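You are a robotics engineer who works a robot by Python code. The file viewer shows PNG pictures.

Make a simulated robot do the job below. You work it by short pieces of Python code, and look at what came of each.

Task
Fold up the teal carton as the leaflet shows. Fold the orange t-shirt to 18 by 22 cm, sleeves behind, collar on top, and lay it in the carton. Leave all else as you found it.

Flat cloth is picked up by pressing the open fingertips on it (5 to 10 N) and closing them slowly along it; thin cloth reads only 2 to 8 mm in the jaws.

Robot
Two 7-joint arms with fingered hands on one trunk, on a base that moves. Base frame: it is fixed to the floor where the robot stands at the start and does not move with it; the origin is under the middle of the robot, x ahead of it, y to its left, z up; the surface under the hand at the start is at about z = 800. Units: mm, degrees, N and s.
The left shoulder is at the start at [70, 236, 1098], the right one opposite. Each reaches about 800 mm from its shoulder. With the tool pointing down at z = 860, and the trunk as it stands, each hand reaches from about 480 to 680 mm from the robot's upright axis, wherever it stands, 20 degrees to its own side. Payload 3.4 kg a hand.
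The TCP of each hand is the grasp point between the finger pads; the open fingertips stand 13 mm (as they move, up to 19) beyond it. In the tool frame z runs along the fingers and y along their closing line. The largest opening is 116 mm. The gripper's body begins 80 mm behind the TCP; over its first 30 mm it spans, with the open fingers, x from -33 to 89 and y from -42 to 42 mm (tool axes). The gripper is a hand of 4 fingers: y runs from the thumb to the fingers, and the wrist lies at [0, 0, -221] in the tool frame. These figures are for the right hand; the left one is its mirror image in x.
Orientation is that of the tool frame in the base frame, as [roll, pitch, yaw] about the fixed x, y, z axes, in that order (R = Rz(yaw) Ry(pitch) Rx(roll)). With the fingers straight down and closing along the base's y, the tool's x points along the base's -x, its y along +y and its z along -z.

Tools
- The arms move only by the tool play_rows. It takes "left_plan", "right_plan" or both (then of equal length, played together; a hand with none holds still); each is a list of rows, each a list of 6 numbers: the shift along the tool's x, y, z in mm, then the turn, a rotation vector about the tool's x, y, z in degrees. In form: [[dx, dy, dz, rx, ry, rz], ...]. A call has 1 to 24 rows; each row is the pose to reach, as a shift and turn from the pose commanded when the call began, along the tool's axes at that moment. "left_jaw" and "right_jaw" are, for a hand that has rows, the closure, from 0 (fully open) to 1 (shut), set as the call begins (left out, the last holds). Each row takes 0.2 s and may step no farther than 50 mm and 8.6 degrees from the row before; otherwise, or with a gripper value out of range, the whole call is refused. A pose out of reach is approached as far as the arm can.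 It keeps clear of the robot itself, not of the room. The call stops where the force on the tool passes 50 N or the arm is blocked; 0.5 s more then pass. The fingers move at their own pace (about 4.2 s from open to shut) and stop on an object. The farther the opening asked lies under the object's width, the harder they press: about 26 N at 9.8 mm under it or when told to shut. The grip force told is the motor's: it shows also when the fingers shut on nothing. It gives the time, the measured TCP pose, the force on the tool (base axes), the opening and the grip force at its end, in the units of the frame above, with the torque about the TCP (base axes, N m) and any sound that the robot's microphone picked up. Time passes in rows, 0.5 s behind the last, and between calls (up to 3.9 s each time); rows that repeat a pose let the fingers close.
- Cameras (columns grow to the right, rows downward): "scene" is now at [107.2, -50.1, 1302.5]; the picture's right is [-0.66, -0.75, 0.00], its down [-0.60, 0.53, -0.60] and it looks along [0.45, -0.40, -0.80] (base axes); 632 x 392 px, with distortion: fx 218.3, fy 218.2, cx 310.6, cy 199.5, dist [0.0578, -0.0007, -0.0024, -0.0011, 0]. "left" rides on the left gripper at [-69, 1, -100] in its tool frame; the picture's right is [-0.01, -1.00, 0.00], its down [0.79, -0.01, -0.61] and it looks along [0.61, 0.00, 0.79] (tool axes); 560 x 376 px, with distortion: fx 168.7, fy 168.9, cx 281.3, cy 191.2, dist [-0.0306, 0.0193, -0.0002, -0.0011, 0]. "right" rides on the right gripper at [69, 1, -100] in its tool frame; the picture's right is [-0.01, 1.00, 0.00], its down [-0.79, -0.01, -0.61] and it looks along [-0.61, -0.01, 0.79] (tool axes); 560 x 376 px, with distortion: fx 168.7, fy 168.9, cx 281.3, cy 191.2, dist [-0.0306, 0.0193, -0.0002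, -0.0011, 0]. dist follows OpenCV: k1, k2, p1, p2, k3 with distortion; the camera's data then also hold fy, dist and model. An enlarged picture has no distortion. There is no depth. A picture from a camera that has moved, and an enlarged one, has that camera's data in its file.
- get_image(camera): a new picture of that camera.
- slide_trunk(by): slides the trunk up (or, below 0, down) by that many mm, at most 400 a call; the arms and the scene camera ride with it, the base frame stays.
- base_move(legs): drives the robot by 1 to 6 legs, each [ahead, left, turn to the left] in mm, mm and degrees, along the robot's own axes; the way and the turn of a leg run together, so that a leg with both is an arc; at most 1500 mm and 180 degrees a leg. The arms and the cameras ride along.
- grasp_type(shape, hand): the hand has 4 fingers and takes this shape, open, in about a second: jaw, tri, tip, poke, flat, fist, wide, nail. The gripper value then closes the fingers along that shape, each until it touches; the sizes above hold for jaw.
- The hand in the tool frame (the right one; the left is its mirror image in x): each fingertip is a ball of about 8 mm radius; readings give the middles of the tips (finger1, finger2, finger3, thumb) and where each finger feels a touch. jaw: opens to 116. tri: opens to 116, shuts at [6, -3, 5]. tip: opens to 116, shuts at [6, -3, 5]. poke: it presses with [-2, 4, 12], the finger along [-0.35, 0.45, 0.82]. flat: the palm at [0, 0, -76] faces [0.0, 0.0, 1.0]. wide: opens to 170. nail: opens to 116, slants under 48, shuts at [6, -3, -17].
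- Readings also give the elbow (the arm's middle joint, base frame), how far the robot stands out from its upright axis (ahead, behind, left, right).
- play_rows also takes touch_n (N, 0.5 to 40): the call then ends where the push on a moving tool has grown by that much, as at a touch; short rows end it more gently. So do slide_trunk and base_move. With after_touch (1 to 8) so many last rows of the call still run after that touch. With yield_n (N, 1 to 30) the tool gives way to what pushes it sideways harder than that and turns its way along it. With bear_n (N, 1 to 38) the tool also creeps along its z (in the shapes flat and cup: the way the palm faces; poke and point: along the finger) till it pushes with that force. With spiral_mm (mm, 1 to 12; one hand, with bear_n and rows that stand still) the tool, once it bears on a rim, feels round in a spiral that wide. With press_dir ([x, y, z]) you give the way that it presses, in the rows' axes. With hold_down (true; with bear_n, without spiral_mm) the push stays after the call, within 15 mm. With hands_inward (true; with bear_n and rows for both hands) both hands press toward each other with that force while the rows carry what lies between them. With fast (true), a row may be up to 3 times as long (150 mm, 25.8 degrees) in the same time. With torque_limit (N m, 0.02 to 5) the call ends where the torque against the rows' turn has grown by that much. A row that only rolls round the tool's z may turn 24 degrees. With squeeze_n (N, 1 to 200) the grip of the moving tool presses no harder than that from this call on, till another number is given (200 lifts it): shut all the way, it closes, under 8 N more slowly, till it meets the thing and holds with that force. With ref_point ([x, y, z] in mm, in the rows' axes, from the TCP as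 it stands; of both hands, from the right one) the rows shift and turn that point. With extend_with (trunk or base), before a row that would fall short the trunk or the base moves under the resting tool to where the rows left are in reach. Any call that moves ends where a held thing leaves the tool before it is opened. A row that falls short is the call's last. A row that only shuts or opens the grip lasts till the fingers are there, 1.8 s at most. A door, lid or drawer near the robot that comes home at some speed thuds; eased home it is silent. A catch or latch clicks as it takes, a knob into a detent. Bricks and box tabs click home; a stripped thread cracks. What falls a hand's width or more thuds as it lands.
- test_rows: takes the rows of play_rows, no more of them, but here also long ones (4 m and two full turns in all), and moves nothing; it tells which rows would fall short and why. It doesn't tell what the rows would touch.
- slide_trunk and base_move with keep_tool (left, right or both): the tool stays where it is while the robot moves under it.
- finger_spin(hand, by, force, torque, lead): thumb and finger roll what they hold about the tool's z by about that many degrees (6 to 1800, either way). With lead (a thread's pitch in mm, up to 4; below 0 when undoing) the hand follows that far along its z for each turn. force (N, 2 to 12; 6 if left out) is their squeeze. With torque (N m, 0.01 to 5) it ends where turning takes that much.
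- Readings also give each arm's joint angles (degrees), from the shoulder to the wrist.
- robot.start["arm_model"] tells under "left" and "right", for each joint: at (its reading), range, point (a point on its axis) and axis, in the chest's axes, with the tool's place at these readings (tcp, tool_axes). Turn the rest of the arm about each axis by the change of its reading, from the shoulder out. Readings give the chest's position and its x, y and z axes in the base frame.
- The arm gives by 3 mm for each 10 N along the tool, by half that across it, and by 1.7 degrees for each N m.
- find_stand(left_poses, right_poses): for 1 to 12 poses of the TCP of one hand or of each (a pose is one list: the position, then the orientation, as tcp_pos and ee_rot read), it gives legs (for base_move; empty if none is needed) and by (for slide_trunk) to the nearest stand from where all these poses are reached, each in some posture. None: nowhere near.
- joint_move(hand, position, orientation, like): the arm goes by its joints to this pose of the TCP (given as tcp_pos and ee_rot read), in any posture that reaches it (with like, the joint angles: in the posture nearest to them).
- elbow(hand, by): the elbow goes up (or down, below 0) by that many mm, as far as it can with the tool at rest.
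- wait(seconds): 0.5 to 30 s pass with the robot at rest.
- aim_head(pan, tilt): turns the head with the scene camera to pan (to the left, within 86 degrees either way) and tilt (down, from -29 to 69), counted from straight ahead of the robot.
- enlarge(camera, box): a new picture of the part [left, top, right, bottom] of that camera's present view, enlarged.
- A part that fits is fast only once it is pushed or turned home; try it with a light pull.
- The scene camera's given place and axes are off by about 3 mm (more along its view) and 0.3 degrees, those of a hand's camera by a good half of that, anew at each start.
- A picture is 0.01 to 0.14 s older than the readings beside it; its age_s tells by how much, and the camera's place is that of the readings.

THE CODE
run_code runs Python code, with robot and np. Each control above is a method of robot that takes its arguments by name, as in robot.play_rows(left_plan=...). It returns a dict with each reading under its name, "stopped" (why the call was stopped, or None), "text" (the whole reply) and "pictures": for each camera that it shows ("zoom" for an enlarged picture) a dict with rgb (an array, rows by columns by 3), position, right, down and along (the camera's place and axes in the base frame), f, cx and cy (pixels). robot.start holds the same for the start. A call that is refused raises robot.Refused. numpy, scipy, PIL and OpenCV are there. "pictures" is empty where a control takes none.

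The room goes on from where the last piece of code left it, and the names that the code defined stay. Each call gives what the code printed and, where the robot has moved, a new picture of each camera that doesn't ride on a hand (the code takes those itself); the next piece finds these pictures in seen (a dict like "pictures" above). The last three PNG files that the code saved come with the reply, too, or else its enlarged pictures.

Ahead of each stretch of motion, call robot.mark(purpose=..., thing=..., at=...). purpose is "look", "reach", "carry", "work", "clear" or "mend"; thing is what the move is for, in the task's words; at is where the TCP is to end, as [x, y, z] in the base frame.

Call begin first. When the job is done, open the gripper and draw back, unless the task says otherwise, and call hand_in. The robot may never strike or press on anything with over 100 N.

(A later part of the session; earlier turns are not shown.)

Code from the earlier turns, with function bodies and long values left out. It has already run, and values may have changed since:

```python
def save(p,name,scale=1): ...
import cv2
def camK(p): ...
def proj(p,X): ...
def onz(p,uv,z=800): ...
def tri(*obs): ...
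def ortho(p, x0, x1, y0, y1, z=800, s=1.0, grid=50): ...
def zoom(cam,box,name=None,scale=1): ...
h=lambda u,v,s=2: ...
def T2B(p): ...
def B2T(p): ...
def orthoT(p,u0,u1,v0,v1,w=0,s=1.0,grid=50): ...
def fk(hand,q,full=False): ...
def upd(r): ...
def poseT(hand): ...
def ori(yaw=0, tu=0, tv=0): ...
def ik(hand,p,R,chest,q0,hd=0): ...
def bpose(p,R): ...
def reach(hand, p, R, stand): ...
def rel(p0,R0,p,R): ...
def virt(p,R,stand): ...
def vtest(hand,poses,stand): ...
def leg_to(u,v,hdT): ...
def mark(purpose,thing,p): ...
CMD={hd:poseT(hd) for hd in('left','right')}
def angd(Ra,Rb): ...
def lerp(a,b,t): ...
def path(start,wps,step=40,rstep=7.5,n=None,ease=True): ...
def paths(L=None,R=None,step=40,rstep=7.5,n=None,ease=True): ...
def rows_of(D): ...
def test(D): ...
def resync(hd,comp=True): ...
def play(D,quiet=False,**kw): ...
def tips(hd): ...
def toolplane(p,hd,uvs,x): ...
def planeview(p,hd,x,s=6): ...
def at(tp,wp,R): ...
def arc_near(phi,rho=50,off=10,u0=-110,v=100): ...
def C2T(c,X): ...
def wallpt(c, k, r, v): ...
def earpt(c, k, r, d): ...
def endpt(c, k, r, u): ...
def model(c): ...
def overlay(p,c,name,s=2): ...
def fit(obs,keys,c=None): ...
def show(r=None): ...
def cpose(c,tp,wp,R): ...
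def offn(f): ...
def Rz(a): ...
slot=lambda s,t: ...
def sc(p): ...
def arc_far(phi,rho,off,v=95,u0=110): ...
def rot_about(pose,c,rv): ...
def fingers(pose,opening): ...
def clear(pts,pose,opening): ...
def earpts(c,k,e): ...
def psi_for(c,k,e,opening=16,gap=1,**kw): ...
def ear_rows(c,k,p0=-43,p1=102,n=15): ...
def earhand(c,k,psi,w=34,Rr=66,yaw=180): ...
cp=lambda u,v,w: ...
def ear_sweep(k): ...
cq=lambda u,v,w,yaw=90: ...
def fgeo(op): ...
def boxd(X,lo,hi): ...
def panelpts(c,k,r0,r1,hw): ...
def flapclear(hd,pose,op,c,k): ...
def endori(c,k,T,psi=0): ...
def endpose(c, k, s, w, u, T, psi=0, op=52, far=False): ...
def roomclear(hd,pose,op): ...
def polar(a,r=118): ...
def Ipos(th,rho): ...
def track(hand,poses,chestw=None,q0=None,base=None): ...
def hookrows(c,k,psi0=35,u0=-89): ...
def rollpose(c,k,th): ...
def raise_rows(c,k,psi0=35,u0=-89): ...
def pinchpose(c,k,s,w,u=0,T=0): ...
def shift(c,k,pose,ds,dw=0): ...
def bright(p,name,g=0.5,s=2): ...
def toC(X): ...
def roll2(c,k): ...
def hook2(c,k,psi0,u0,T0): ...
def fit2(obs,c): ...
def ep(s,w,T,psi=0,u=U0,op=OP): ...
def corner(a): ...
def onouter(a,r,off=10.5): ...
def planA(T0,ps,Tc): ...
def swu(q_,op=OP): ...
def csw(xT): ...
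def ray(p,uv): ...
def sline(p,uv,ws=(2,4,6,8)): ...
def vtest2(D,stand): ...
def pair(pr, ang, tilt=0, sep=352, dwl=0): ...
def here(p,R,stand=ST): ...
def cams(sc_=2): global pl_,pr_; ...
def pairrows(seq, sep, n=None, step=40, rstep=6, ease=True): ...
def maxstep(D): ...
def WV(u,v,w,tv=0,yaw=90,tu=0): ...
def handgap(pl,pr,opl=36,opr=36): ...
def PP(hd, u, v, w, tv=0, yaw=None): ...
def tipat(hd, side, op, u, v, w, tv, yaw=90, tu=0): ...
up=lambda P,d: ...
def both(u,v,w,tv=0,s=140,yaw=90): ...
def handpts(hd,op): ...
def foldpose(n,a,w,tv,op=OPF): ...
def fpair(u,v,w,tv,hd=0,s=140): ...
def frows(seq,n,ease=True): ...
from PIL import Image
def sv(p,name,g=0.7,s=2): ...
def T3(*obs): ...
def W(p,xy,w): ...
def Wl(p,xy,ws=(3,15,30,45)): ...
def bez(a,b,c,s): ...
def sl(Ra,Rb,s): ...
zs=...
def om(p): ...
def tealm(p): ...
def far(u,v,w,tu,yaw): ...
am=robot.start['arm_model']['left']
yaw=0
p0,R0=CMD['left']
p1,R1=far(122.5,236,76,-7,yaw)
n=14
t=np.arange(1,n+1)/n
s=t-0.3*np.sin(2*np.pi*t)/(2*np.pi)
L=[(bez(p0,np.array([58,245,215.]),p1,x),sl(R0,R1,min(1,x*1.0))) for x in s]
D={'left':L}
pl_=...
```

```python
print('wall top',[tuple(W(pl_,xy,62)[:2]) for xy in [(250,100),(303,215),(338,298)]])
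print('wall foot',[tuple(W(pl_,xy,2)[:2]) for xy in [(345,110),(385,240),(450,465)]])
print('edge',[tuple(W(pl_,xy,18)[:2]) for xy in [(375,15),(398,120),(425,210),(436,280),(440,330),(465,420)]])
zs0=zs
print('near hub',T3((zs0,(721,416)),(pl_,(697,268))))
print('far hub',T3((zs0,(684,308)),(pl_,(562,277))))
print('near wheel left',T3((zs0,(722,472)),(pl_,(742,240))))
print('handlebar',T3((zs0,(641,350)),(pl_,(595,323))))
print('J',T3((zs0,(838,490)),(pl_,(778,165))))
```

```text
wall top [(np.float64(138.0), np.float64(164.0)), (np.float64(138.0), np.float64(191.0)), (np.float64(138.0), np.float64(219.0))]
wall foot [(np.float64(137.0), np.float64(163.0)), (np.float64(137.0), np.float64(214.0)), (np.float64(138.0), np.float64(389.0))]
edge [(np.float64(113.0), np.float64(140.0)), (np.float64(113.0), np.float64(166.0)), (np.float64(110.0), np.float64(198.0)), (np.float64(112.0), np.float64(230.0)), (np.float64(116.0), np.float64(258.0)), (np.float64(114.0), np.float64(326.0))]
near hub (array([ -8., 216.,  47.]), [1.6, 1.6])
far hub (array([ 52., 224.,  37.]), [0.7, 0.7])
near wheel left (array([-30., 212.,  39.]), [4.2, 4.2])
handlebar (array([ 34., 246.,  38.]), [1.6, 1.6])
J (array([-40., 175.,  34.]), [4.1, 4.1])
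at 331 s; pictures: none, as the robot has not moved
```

```python
seq=[(123,236,58,-7),(123.5,236,40,-7),(123.5,236,25,-7),(123,236,15,-7.5),(118,236,14,-9),(113,236,14,-10),(109,236,14,-10.5)]
D={'left':[far(*y,0) for y in seq]}
if test(D):
    mark('work','orange t-shirt',D['left'][-1][0])
    r=play(D,touch_n=6)
    pl_=robot.get_image(camera='left')['pictures']['left']; save(pl_,'l.png',2)
    zr=zoom('right',(345,60,545,230),None); sv(zr,'zr.png',0.9)
    zs=zoom('scene',(210,165,355,280),None); sv(zs,'zs.png',0.8)
```

```text
7 rows: every row is in reach
stopped: None | clock 334.2
left T [ 45.  236.2  30.5] z [-0.18, 0.0, -0.98] y [0.98, 0.0, -0.18] F [ 0.5  0.2 -0.7] w 116.0 g 0.1 q [76.4, 9.4, -93.1, 68.2, -92.0, 85.6, -121.2]
right T [-29.6 -30.  218.7] z [-0.0, -0.0, -1.0] y [-0.0, 1.0, 0.0] F [-0.8 -0.8 -0.1] w 115.5 g 0.1 q [103.9, 68.7, -92.2, 121.5, 100.0, -96.6, -36.7]
base T [-423.5  223.2] 0.2 chest w 372
at 334 s; pictures: scene, l.png, zr.png, zs.png
```

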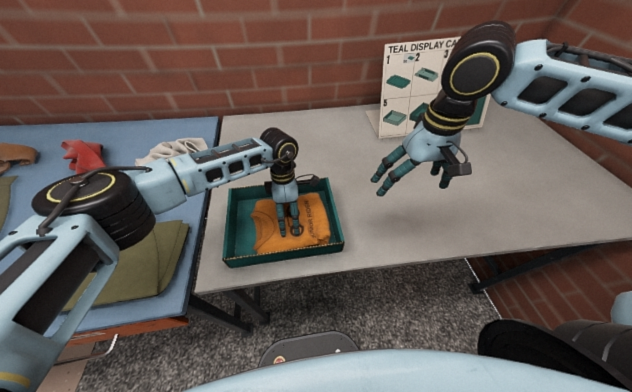

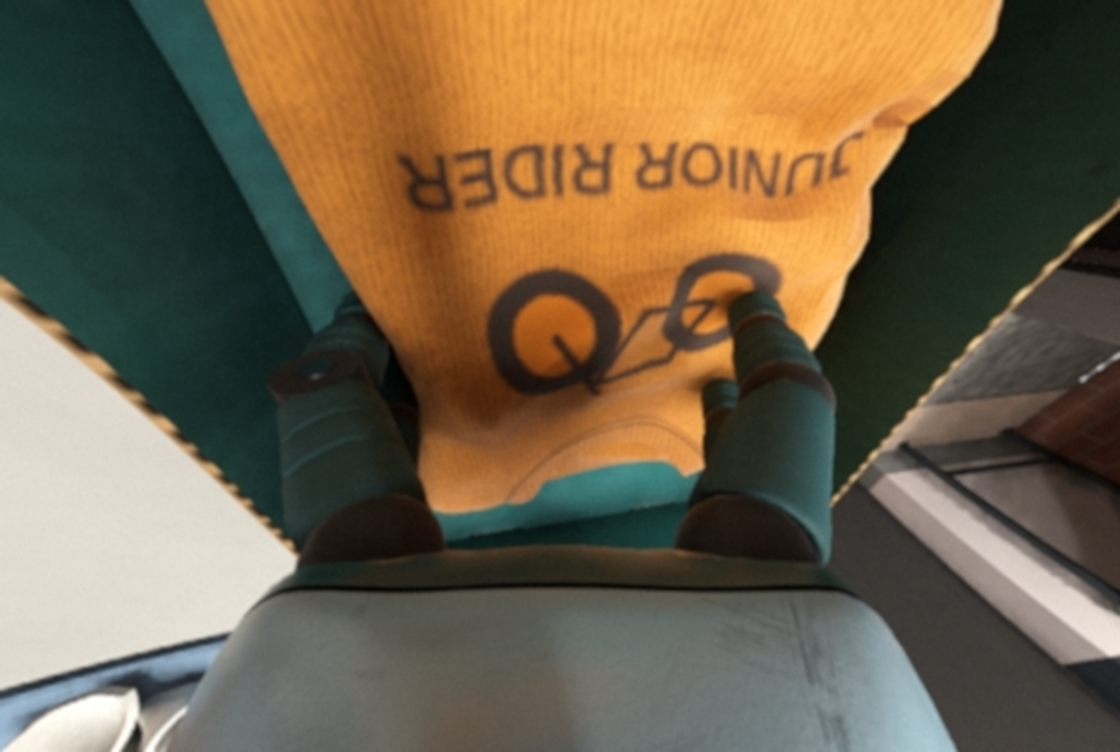

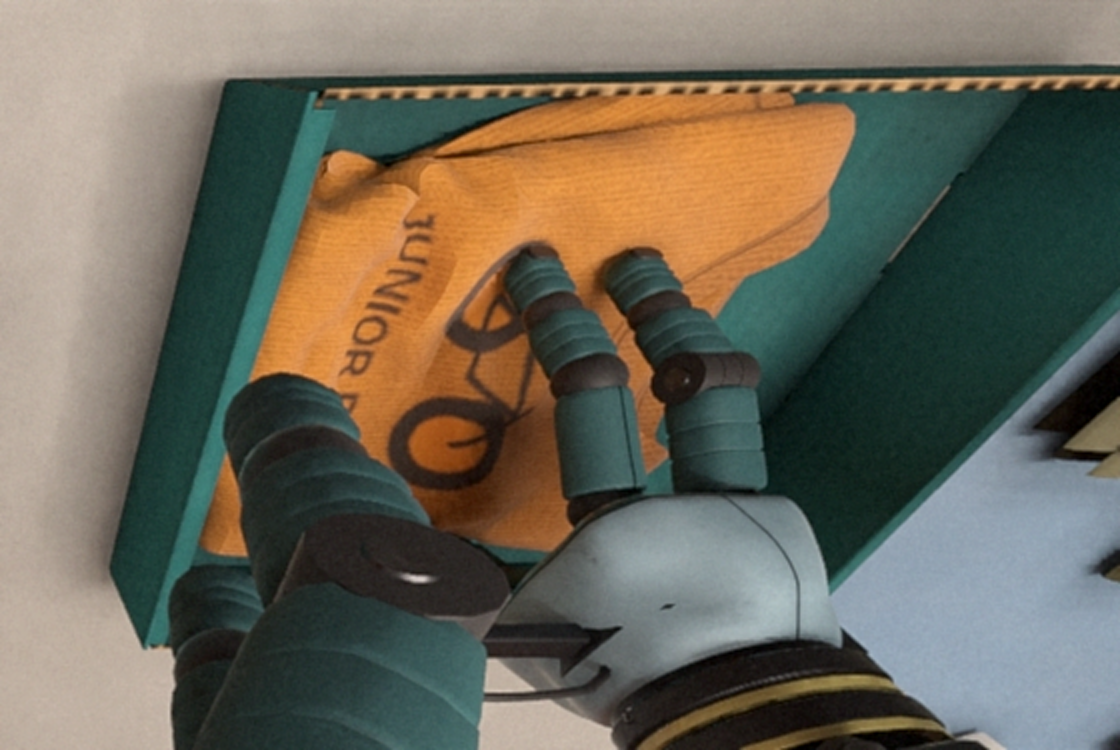

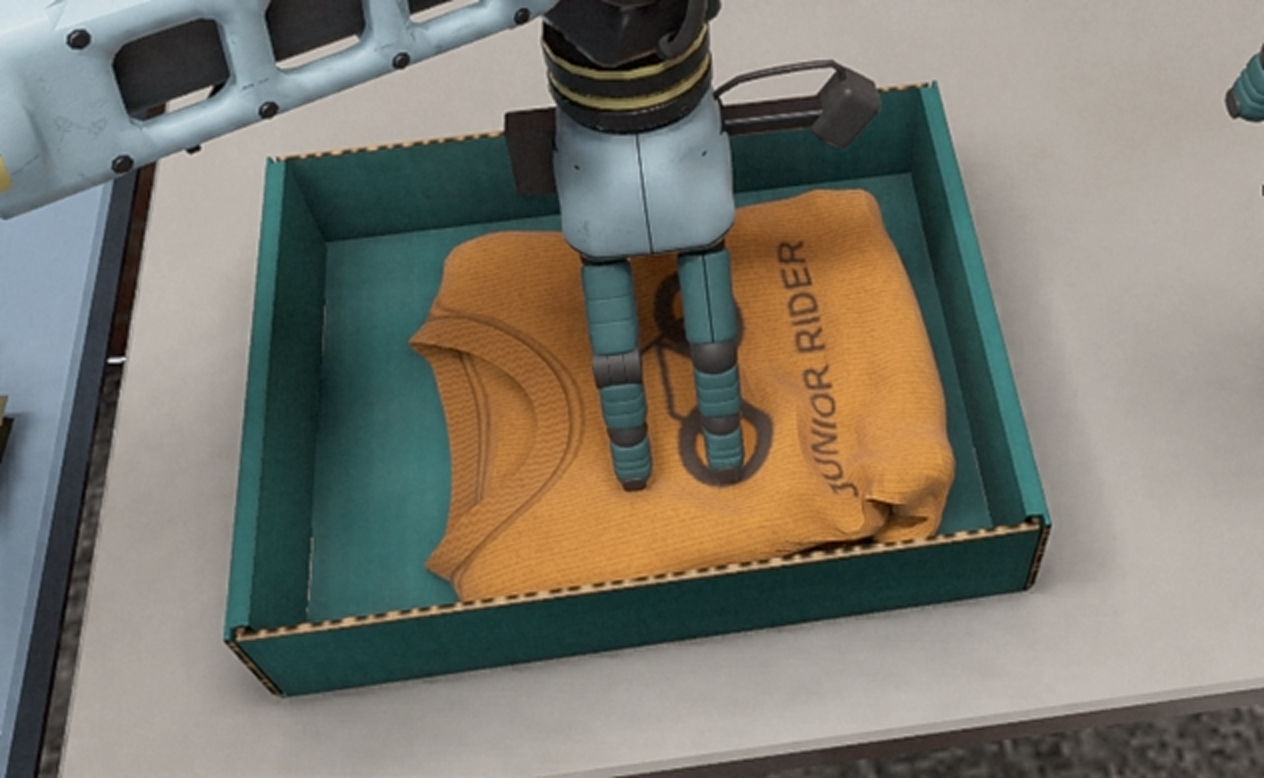

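```python
resync('left')
seq=[(109,236,14,-8),(109,236,14,-5.5),(108.5,236,14,-3.5),(107,236,14,-2.5),(104,236,14,-2.5),(101,236,14,-2.5)]
D={'left':[far(*y,0) for y in seq]}
if test(D):
    mark('work','orange t-shirt',D['left'][-1][0])
    r=play(D,touch_n=6)
    pl_=robot.get_image(camera='left')['pictures']['left']; save(pl_,'l.png',2)
    zr=zoom('right',(345,60,545,230),None); sv(zr,'zr.png',0.9)
    zs=zoom('scene',(210,165,355,280),None); sv(zs,'zs.png',0.8)
```

```text
6 rows: every row is in reach
stopped: None | clock 335.9
left T [ 35.6 235.9  22.7] z [-0.05, -0.0, -1.0] y [1.0, 0.0, -0.05] F [ 1.8 -0.5  1.4] w 114.1 g 0.0 q [76.7, 14.1, -95.6, 80.5, -99.1, 80.1, -112.5]
right T [-29.5 -30.1 218.7] z [-0.0, -0.0, -1.0] y [-0.0, 1.0, 0.0] F [-0.4 -0.6 -0.1] w 115.5 g 0.0 q [103.9, 68.7, -92.2, 121.5, 100.0, -96.6, -36.7]
base T [-423.5  223.2] 0.2 chest w 372
at 336 s; pictures: scene, l.png, zr.png, zs.png
```

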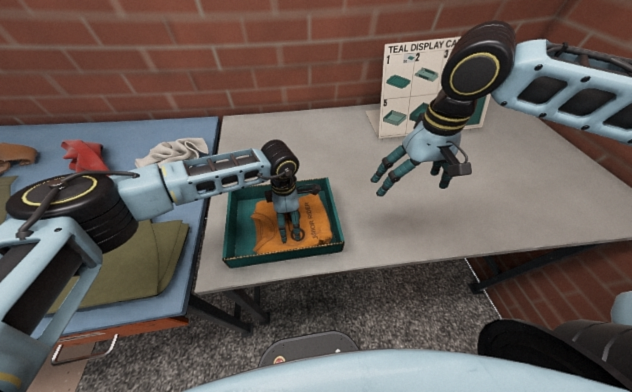

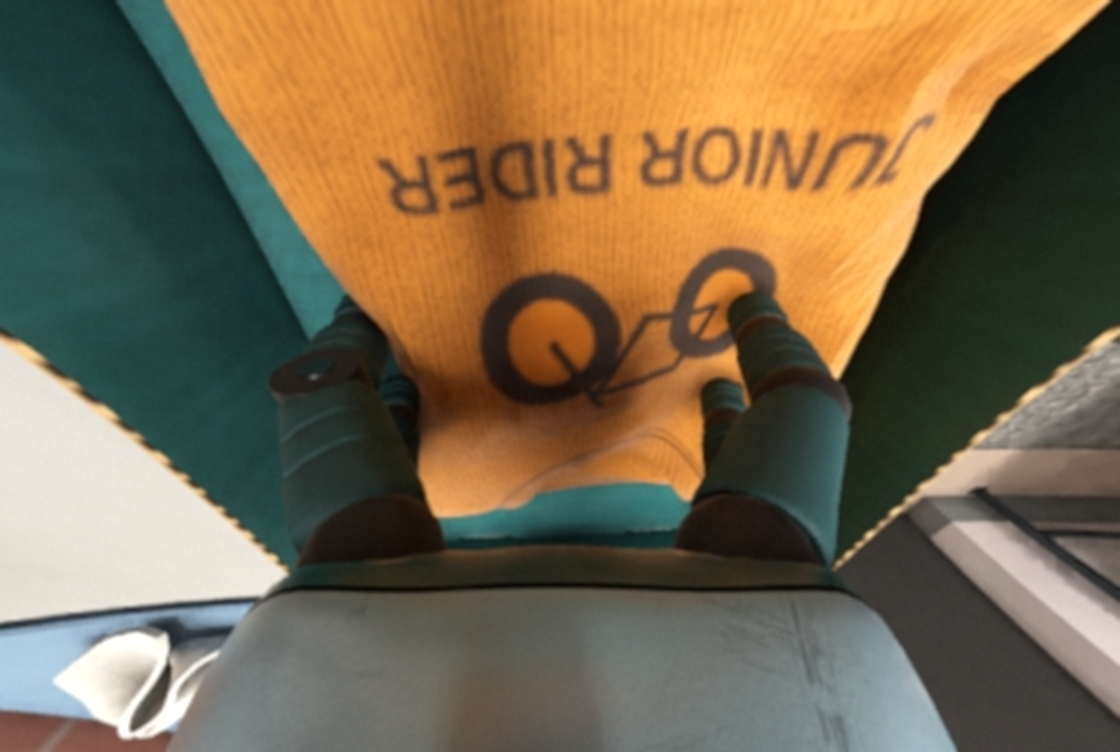

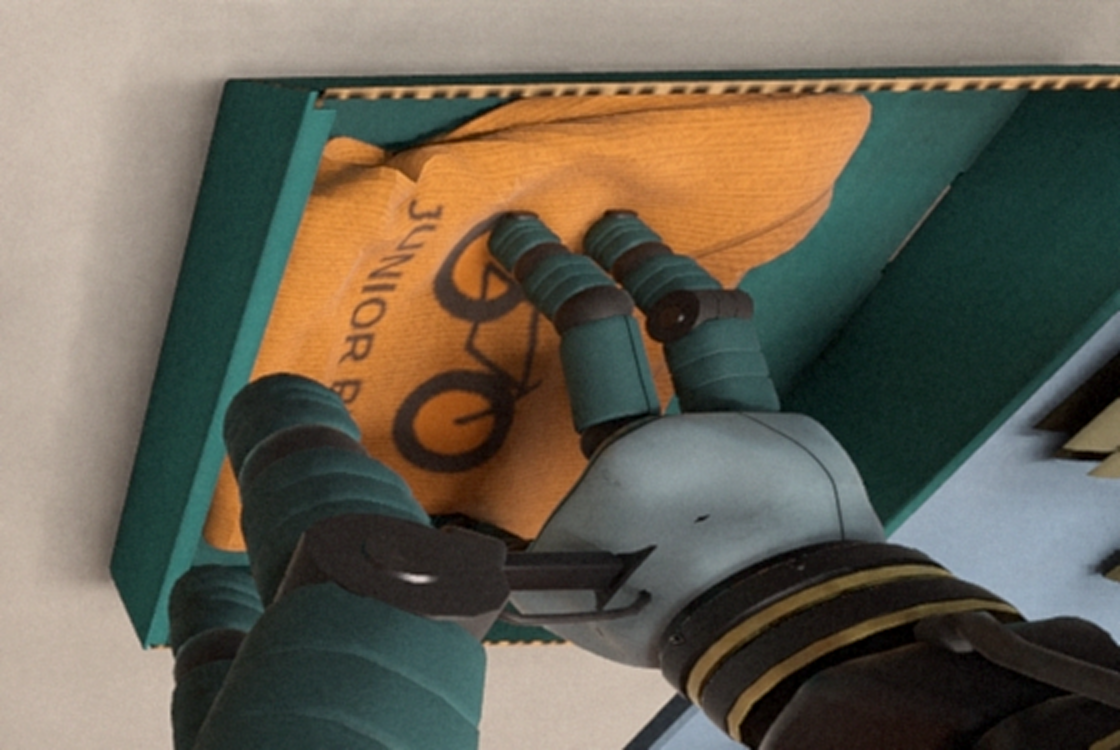

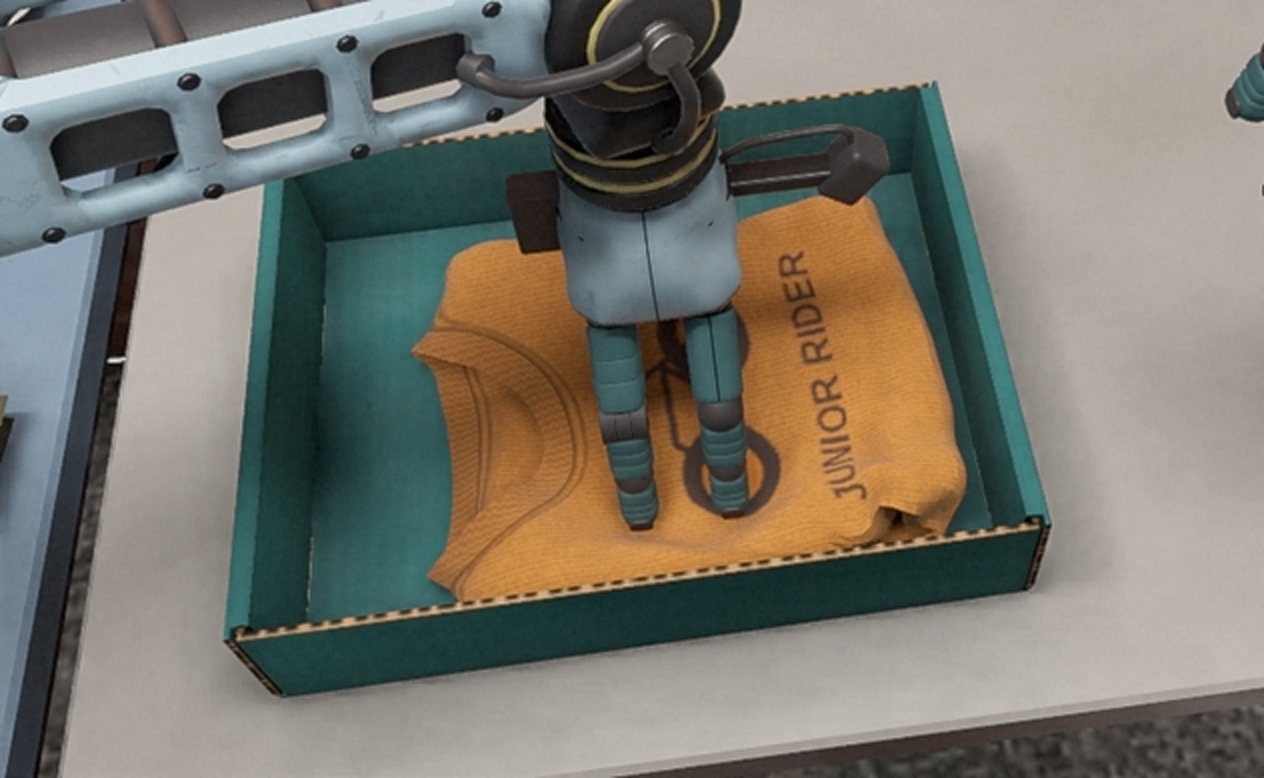

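```python
print('far shoulder',W(zs,(470,243),20),'before',W(zs0,(470,236),20))
print('far fold',W(zs,(820,195),27),'before',W(zs0,(818,188),27))
print('left cam edge',[tuple(W(pl_,xy,20)[:2]) for xy in [(166,5),(225,118),(300,230),(418,400),(420,480),(432,510)]])
Image.fromarray(np.hstack([orthoT(p,-100,160,90,410,w=22,s=1.9,grid=20) for p in (zs0,zs)])).save('o.png')
```

```text
far shoulder [113. 319.  20.] before [116. 319.  20.]
far fold [113. 157.  27.] before [116. 158.  27.]
left cam edge [(np.float64(114.0), np.float64(152.0)), (np.float64(115.0), np.float64(168.0)), (np.float64(110.0), np.float64(191.0)), (np.float64(92.0), np.float64(254.0)), (np.float64(104.0), np.float64(304.0)), (np.float64(104.0), np.float64(330.0))]
at 336 s; pictures: o.png
```

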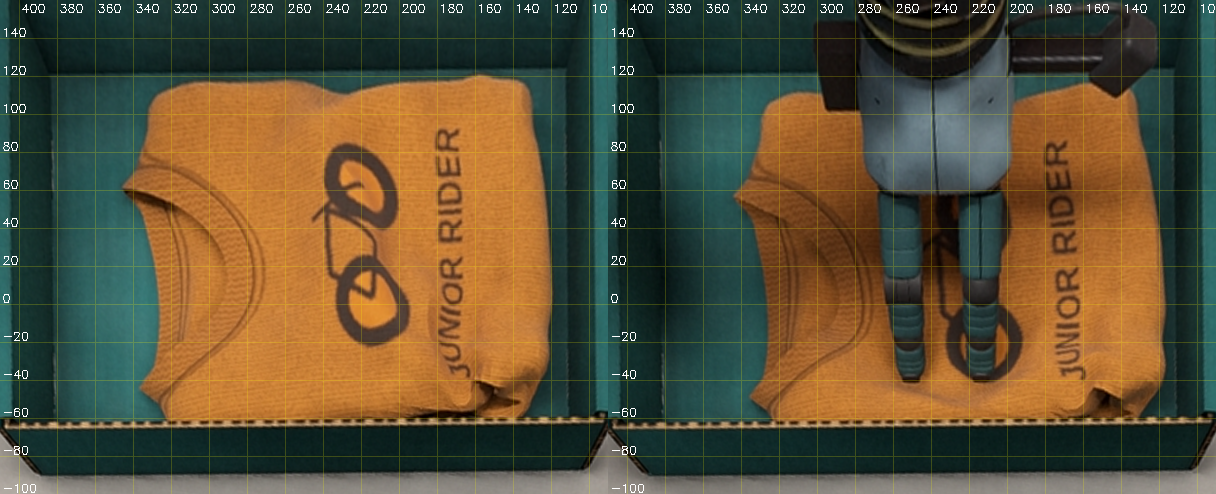

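```python
resync('left')
seq=[(101.5,236,14,-7),(103,236,14.5,-12),(109,236,15.5,-13),(116,236,19,-12.5),(119,236,34,-11),(120,236,62,-9),(121,237,100,-7),(122,238,145,-5),(124,239,190,-3),(126,240,228,-1),(127,240,248,0)]
D={'left':[far(*y,0) for y in seq]}
if test(D):
    mark('clear','orange t-shirt',D['left'][-1][0])
    r=play(D)
    pl_=robot.get_image(camera='left')['pictures']['left']
    zl=zoom('left',(200,0,420,150),None); sv(zl,'zl.png',0.9)
    zr=zoom('right',(345,60,545,205),None); sv(zr,'zr.png',0.9)
    zs=zoom('scene',(210,165,355,280),None); sv(zs,'zs.png',0.8)
```

```text
11 rows: every row is in reach
stopped: None | clock 338.9
left T [ 60.4 239.7 252.3] z [-0.0, 0.0, -1.0] y [1.0, 0.0, -0.0] F [-0.2 -0.2 -0.9] w 116.0 g 0.1 q [97.5, 13.6, -81.6, 78.6, -84.6, 101.5, -114.0]
right T [-29.5 -30.3 218.8] z [-0.0, -0.0, -1.0] y [-0.0, 1.0, -0.0] F [-0.6 -0.7 -0.1] w 115.5 g 0.0 q [103.9, 68.7, -92.2, 121.5, 100.0, -96.7, -36.7]
base T [-423.5  223.2] 0.2 chest w 372
at 339 s; pictures: scene, zl.png, zr.png, zs.png
```

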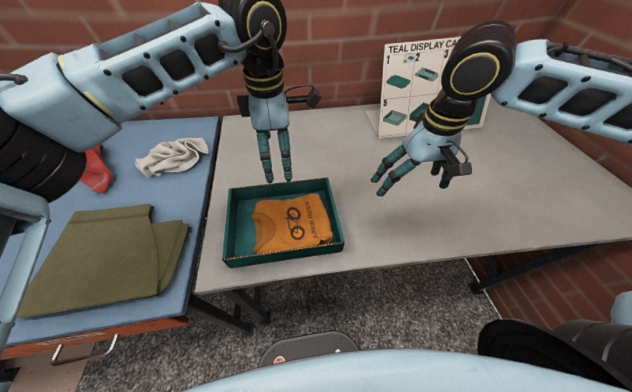

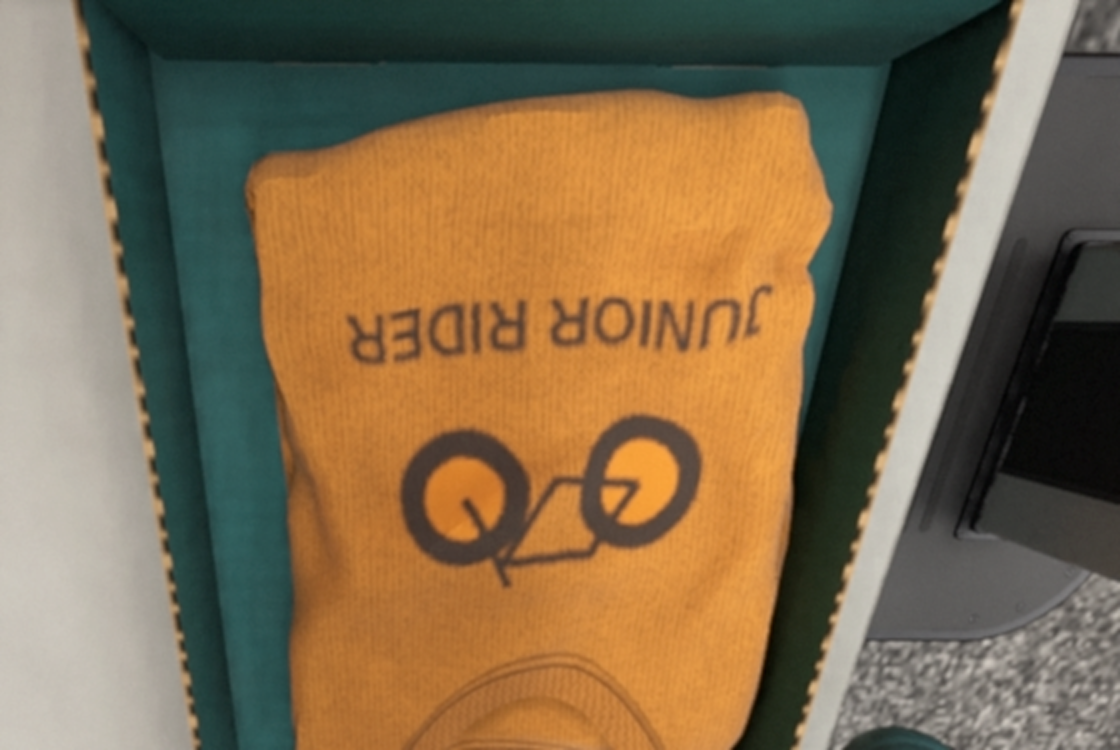

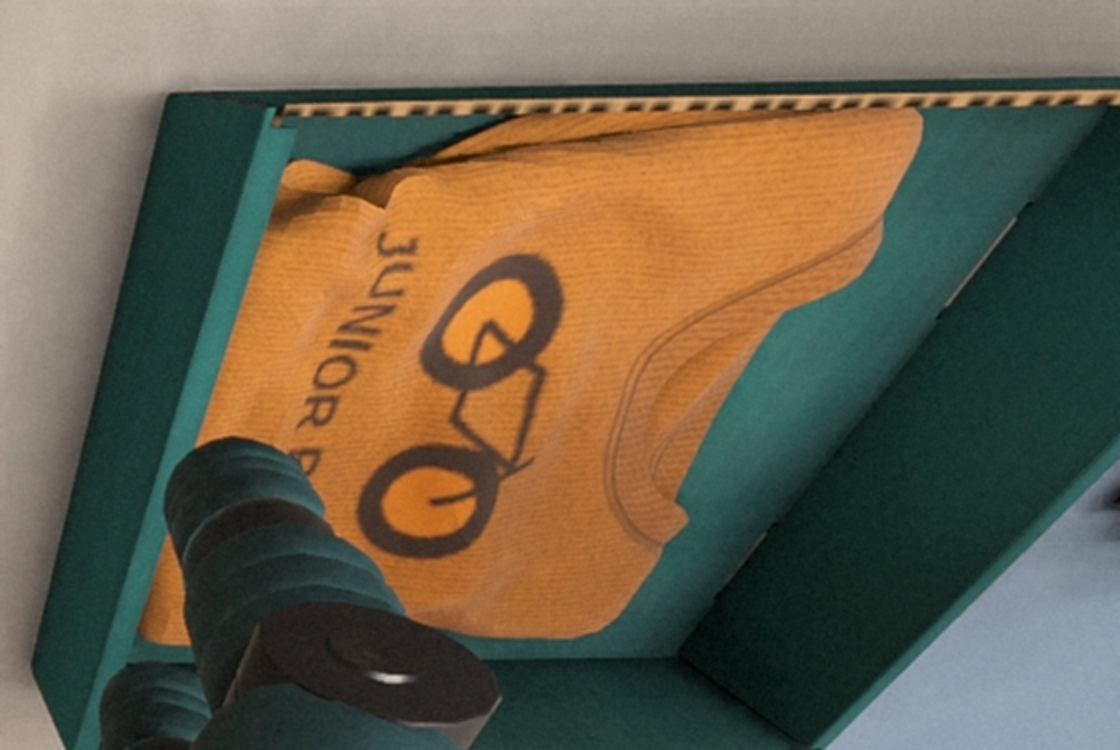

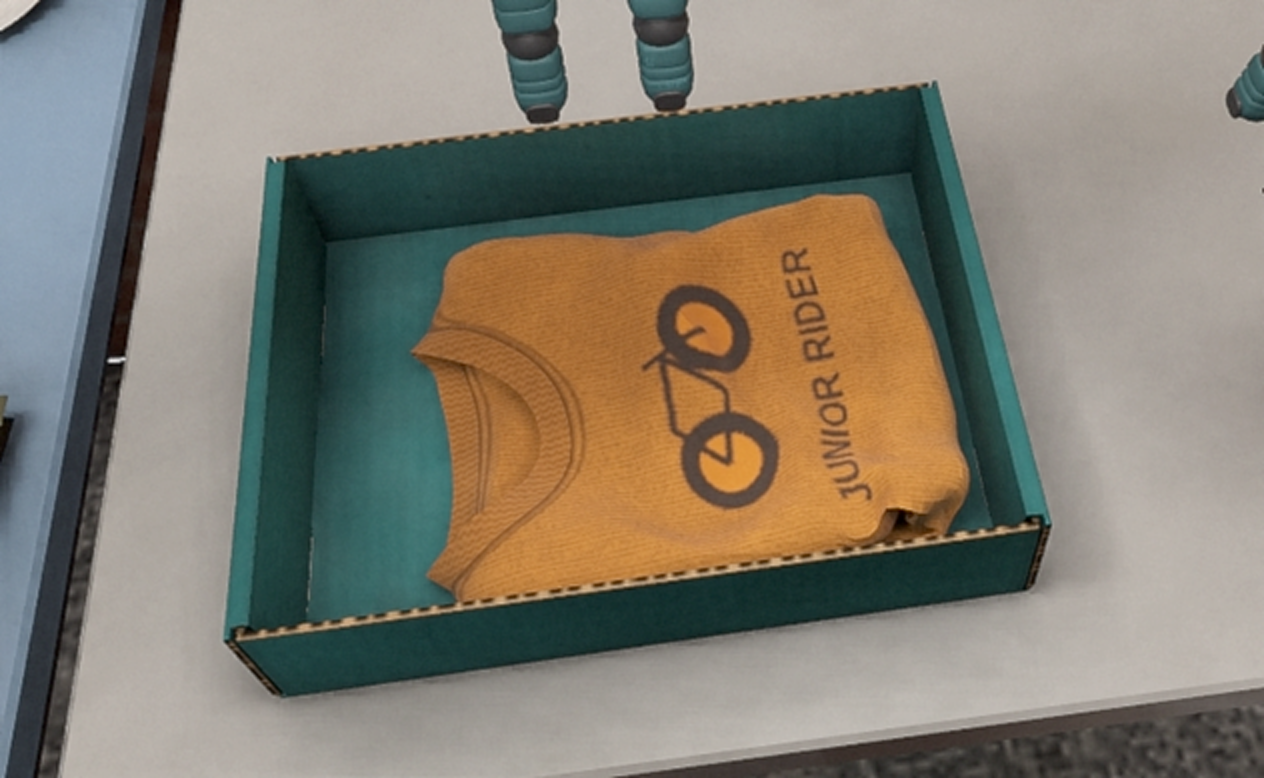

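```python
zl=zoom('left',(215,0,400,185),None)
ims=[orthoT(p,-100,160,90,410,w=20,s=1.9,grid=20) for p in (pl_,zs)]
Image.fromarray(np.hstack(ims)).save('o.png')
U,V=np.meshgrid(np.arange(-79,138.),np.arange(110,392.),indexing='ij')
for w in (15,20,25):
    X=np.stack([U,V,np.full_like(U,w)],-1); uv=proj(zl,T2B(X)).astype(np.float32)
    m=cv2.remap(om(zl).astype(np.uint8),uv[...,0],uv[...,1],cv2.INTER_NEAREST); m=cv2.morphologyEx(m,cv2.MORPH_OPEN,np.ones((5,5)))
    pts=np.stack([U[m>0],V[m>0]],1).astype(np.float32); print(w,pts.min(0),pts.max(0),np.round(cv2.minAreaRect(pts)[1]),round(cv2.minAreaRect(pts)[2],1))
print('near hub',T3((zs,(727,459)),(zr,(487,323))),'far hub',T3((zs,(688,327)),(zr,(432,502))))
print('collar',T3((zs,(412,352)),(zr,(688,520))),T3((zs,(428,576)),(zr,(880,250))))
zz=zoom('scene',(375,30,495,140),None); sv(zz,'zs.png',1.0,1.5)
Image.fromarray(robot.start['pictures']['scene']['rgb']).save('start.png')
```

```text
15 [-79. 120.] [111. 344.] [189. 223.] 0.6
20 [-79. 121.] [110. 341.] [190. 216.] 3.2
25 [-78. 122.] [109. 339.] [189. 213.] 4.0
near hub (array([-18., 213.,  28.]), [0.6, 0.6]) far hub (array([ 44., 223.,  31.]), [1.6, 1.6])
collar (array([ 62., 346.,  11.]), [1.1, 1.1]) (array([-41., 338.,  13.]), [4.0, 4.0])
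at 339 s; pictures: o.png, zs.png, start.png
```

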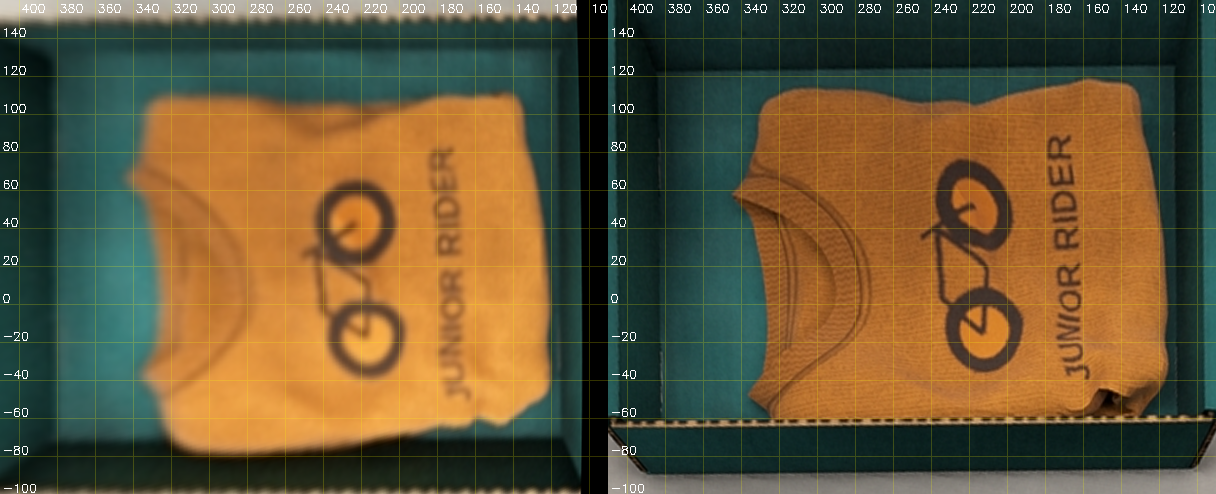

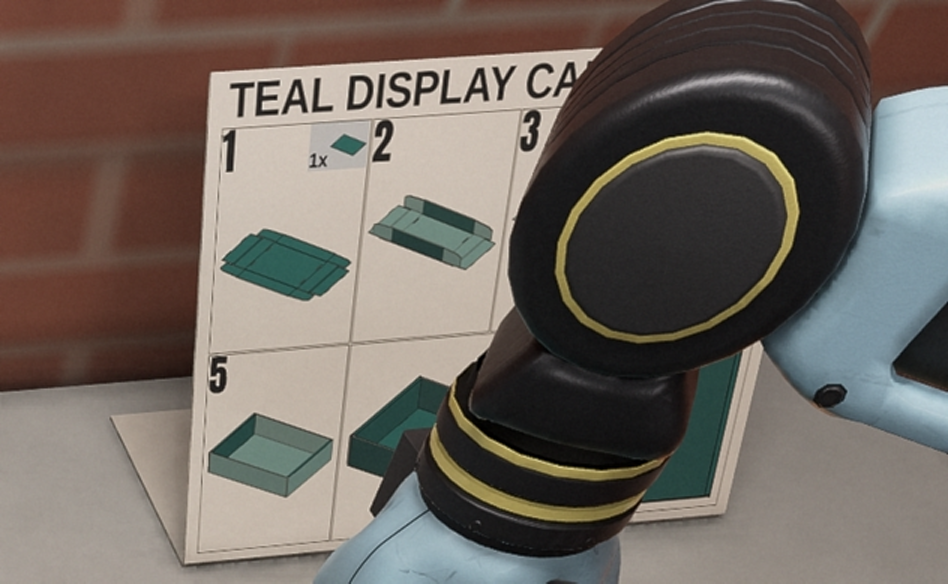

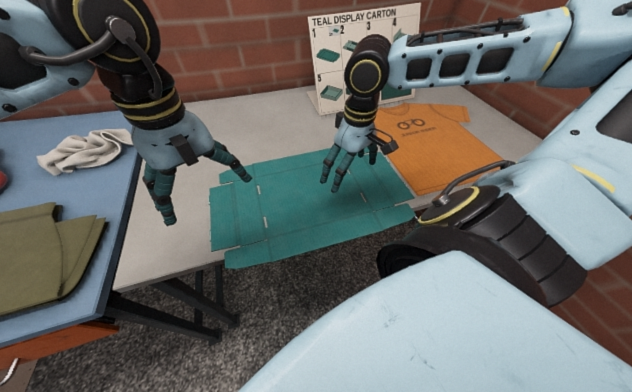

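Request:
hand_in()

```text
Handed in.
```

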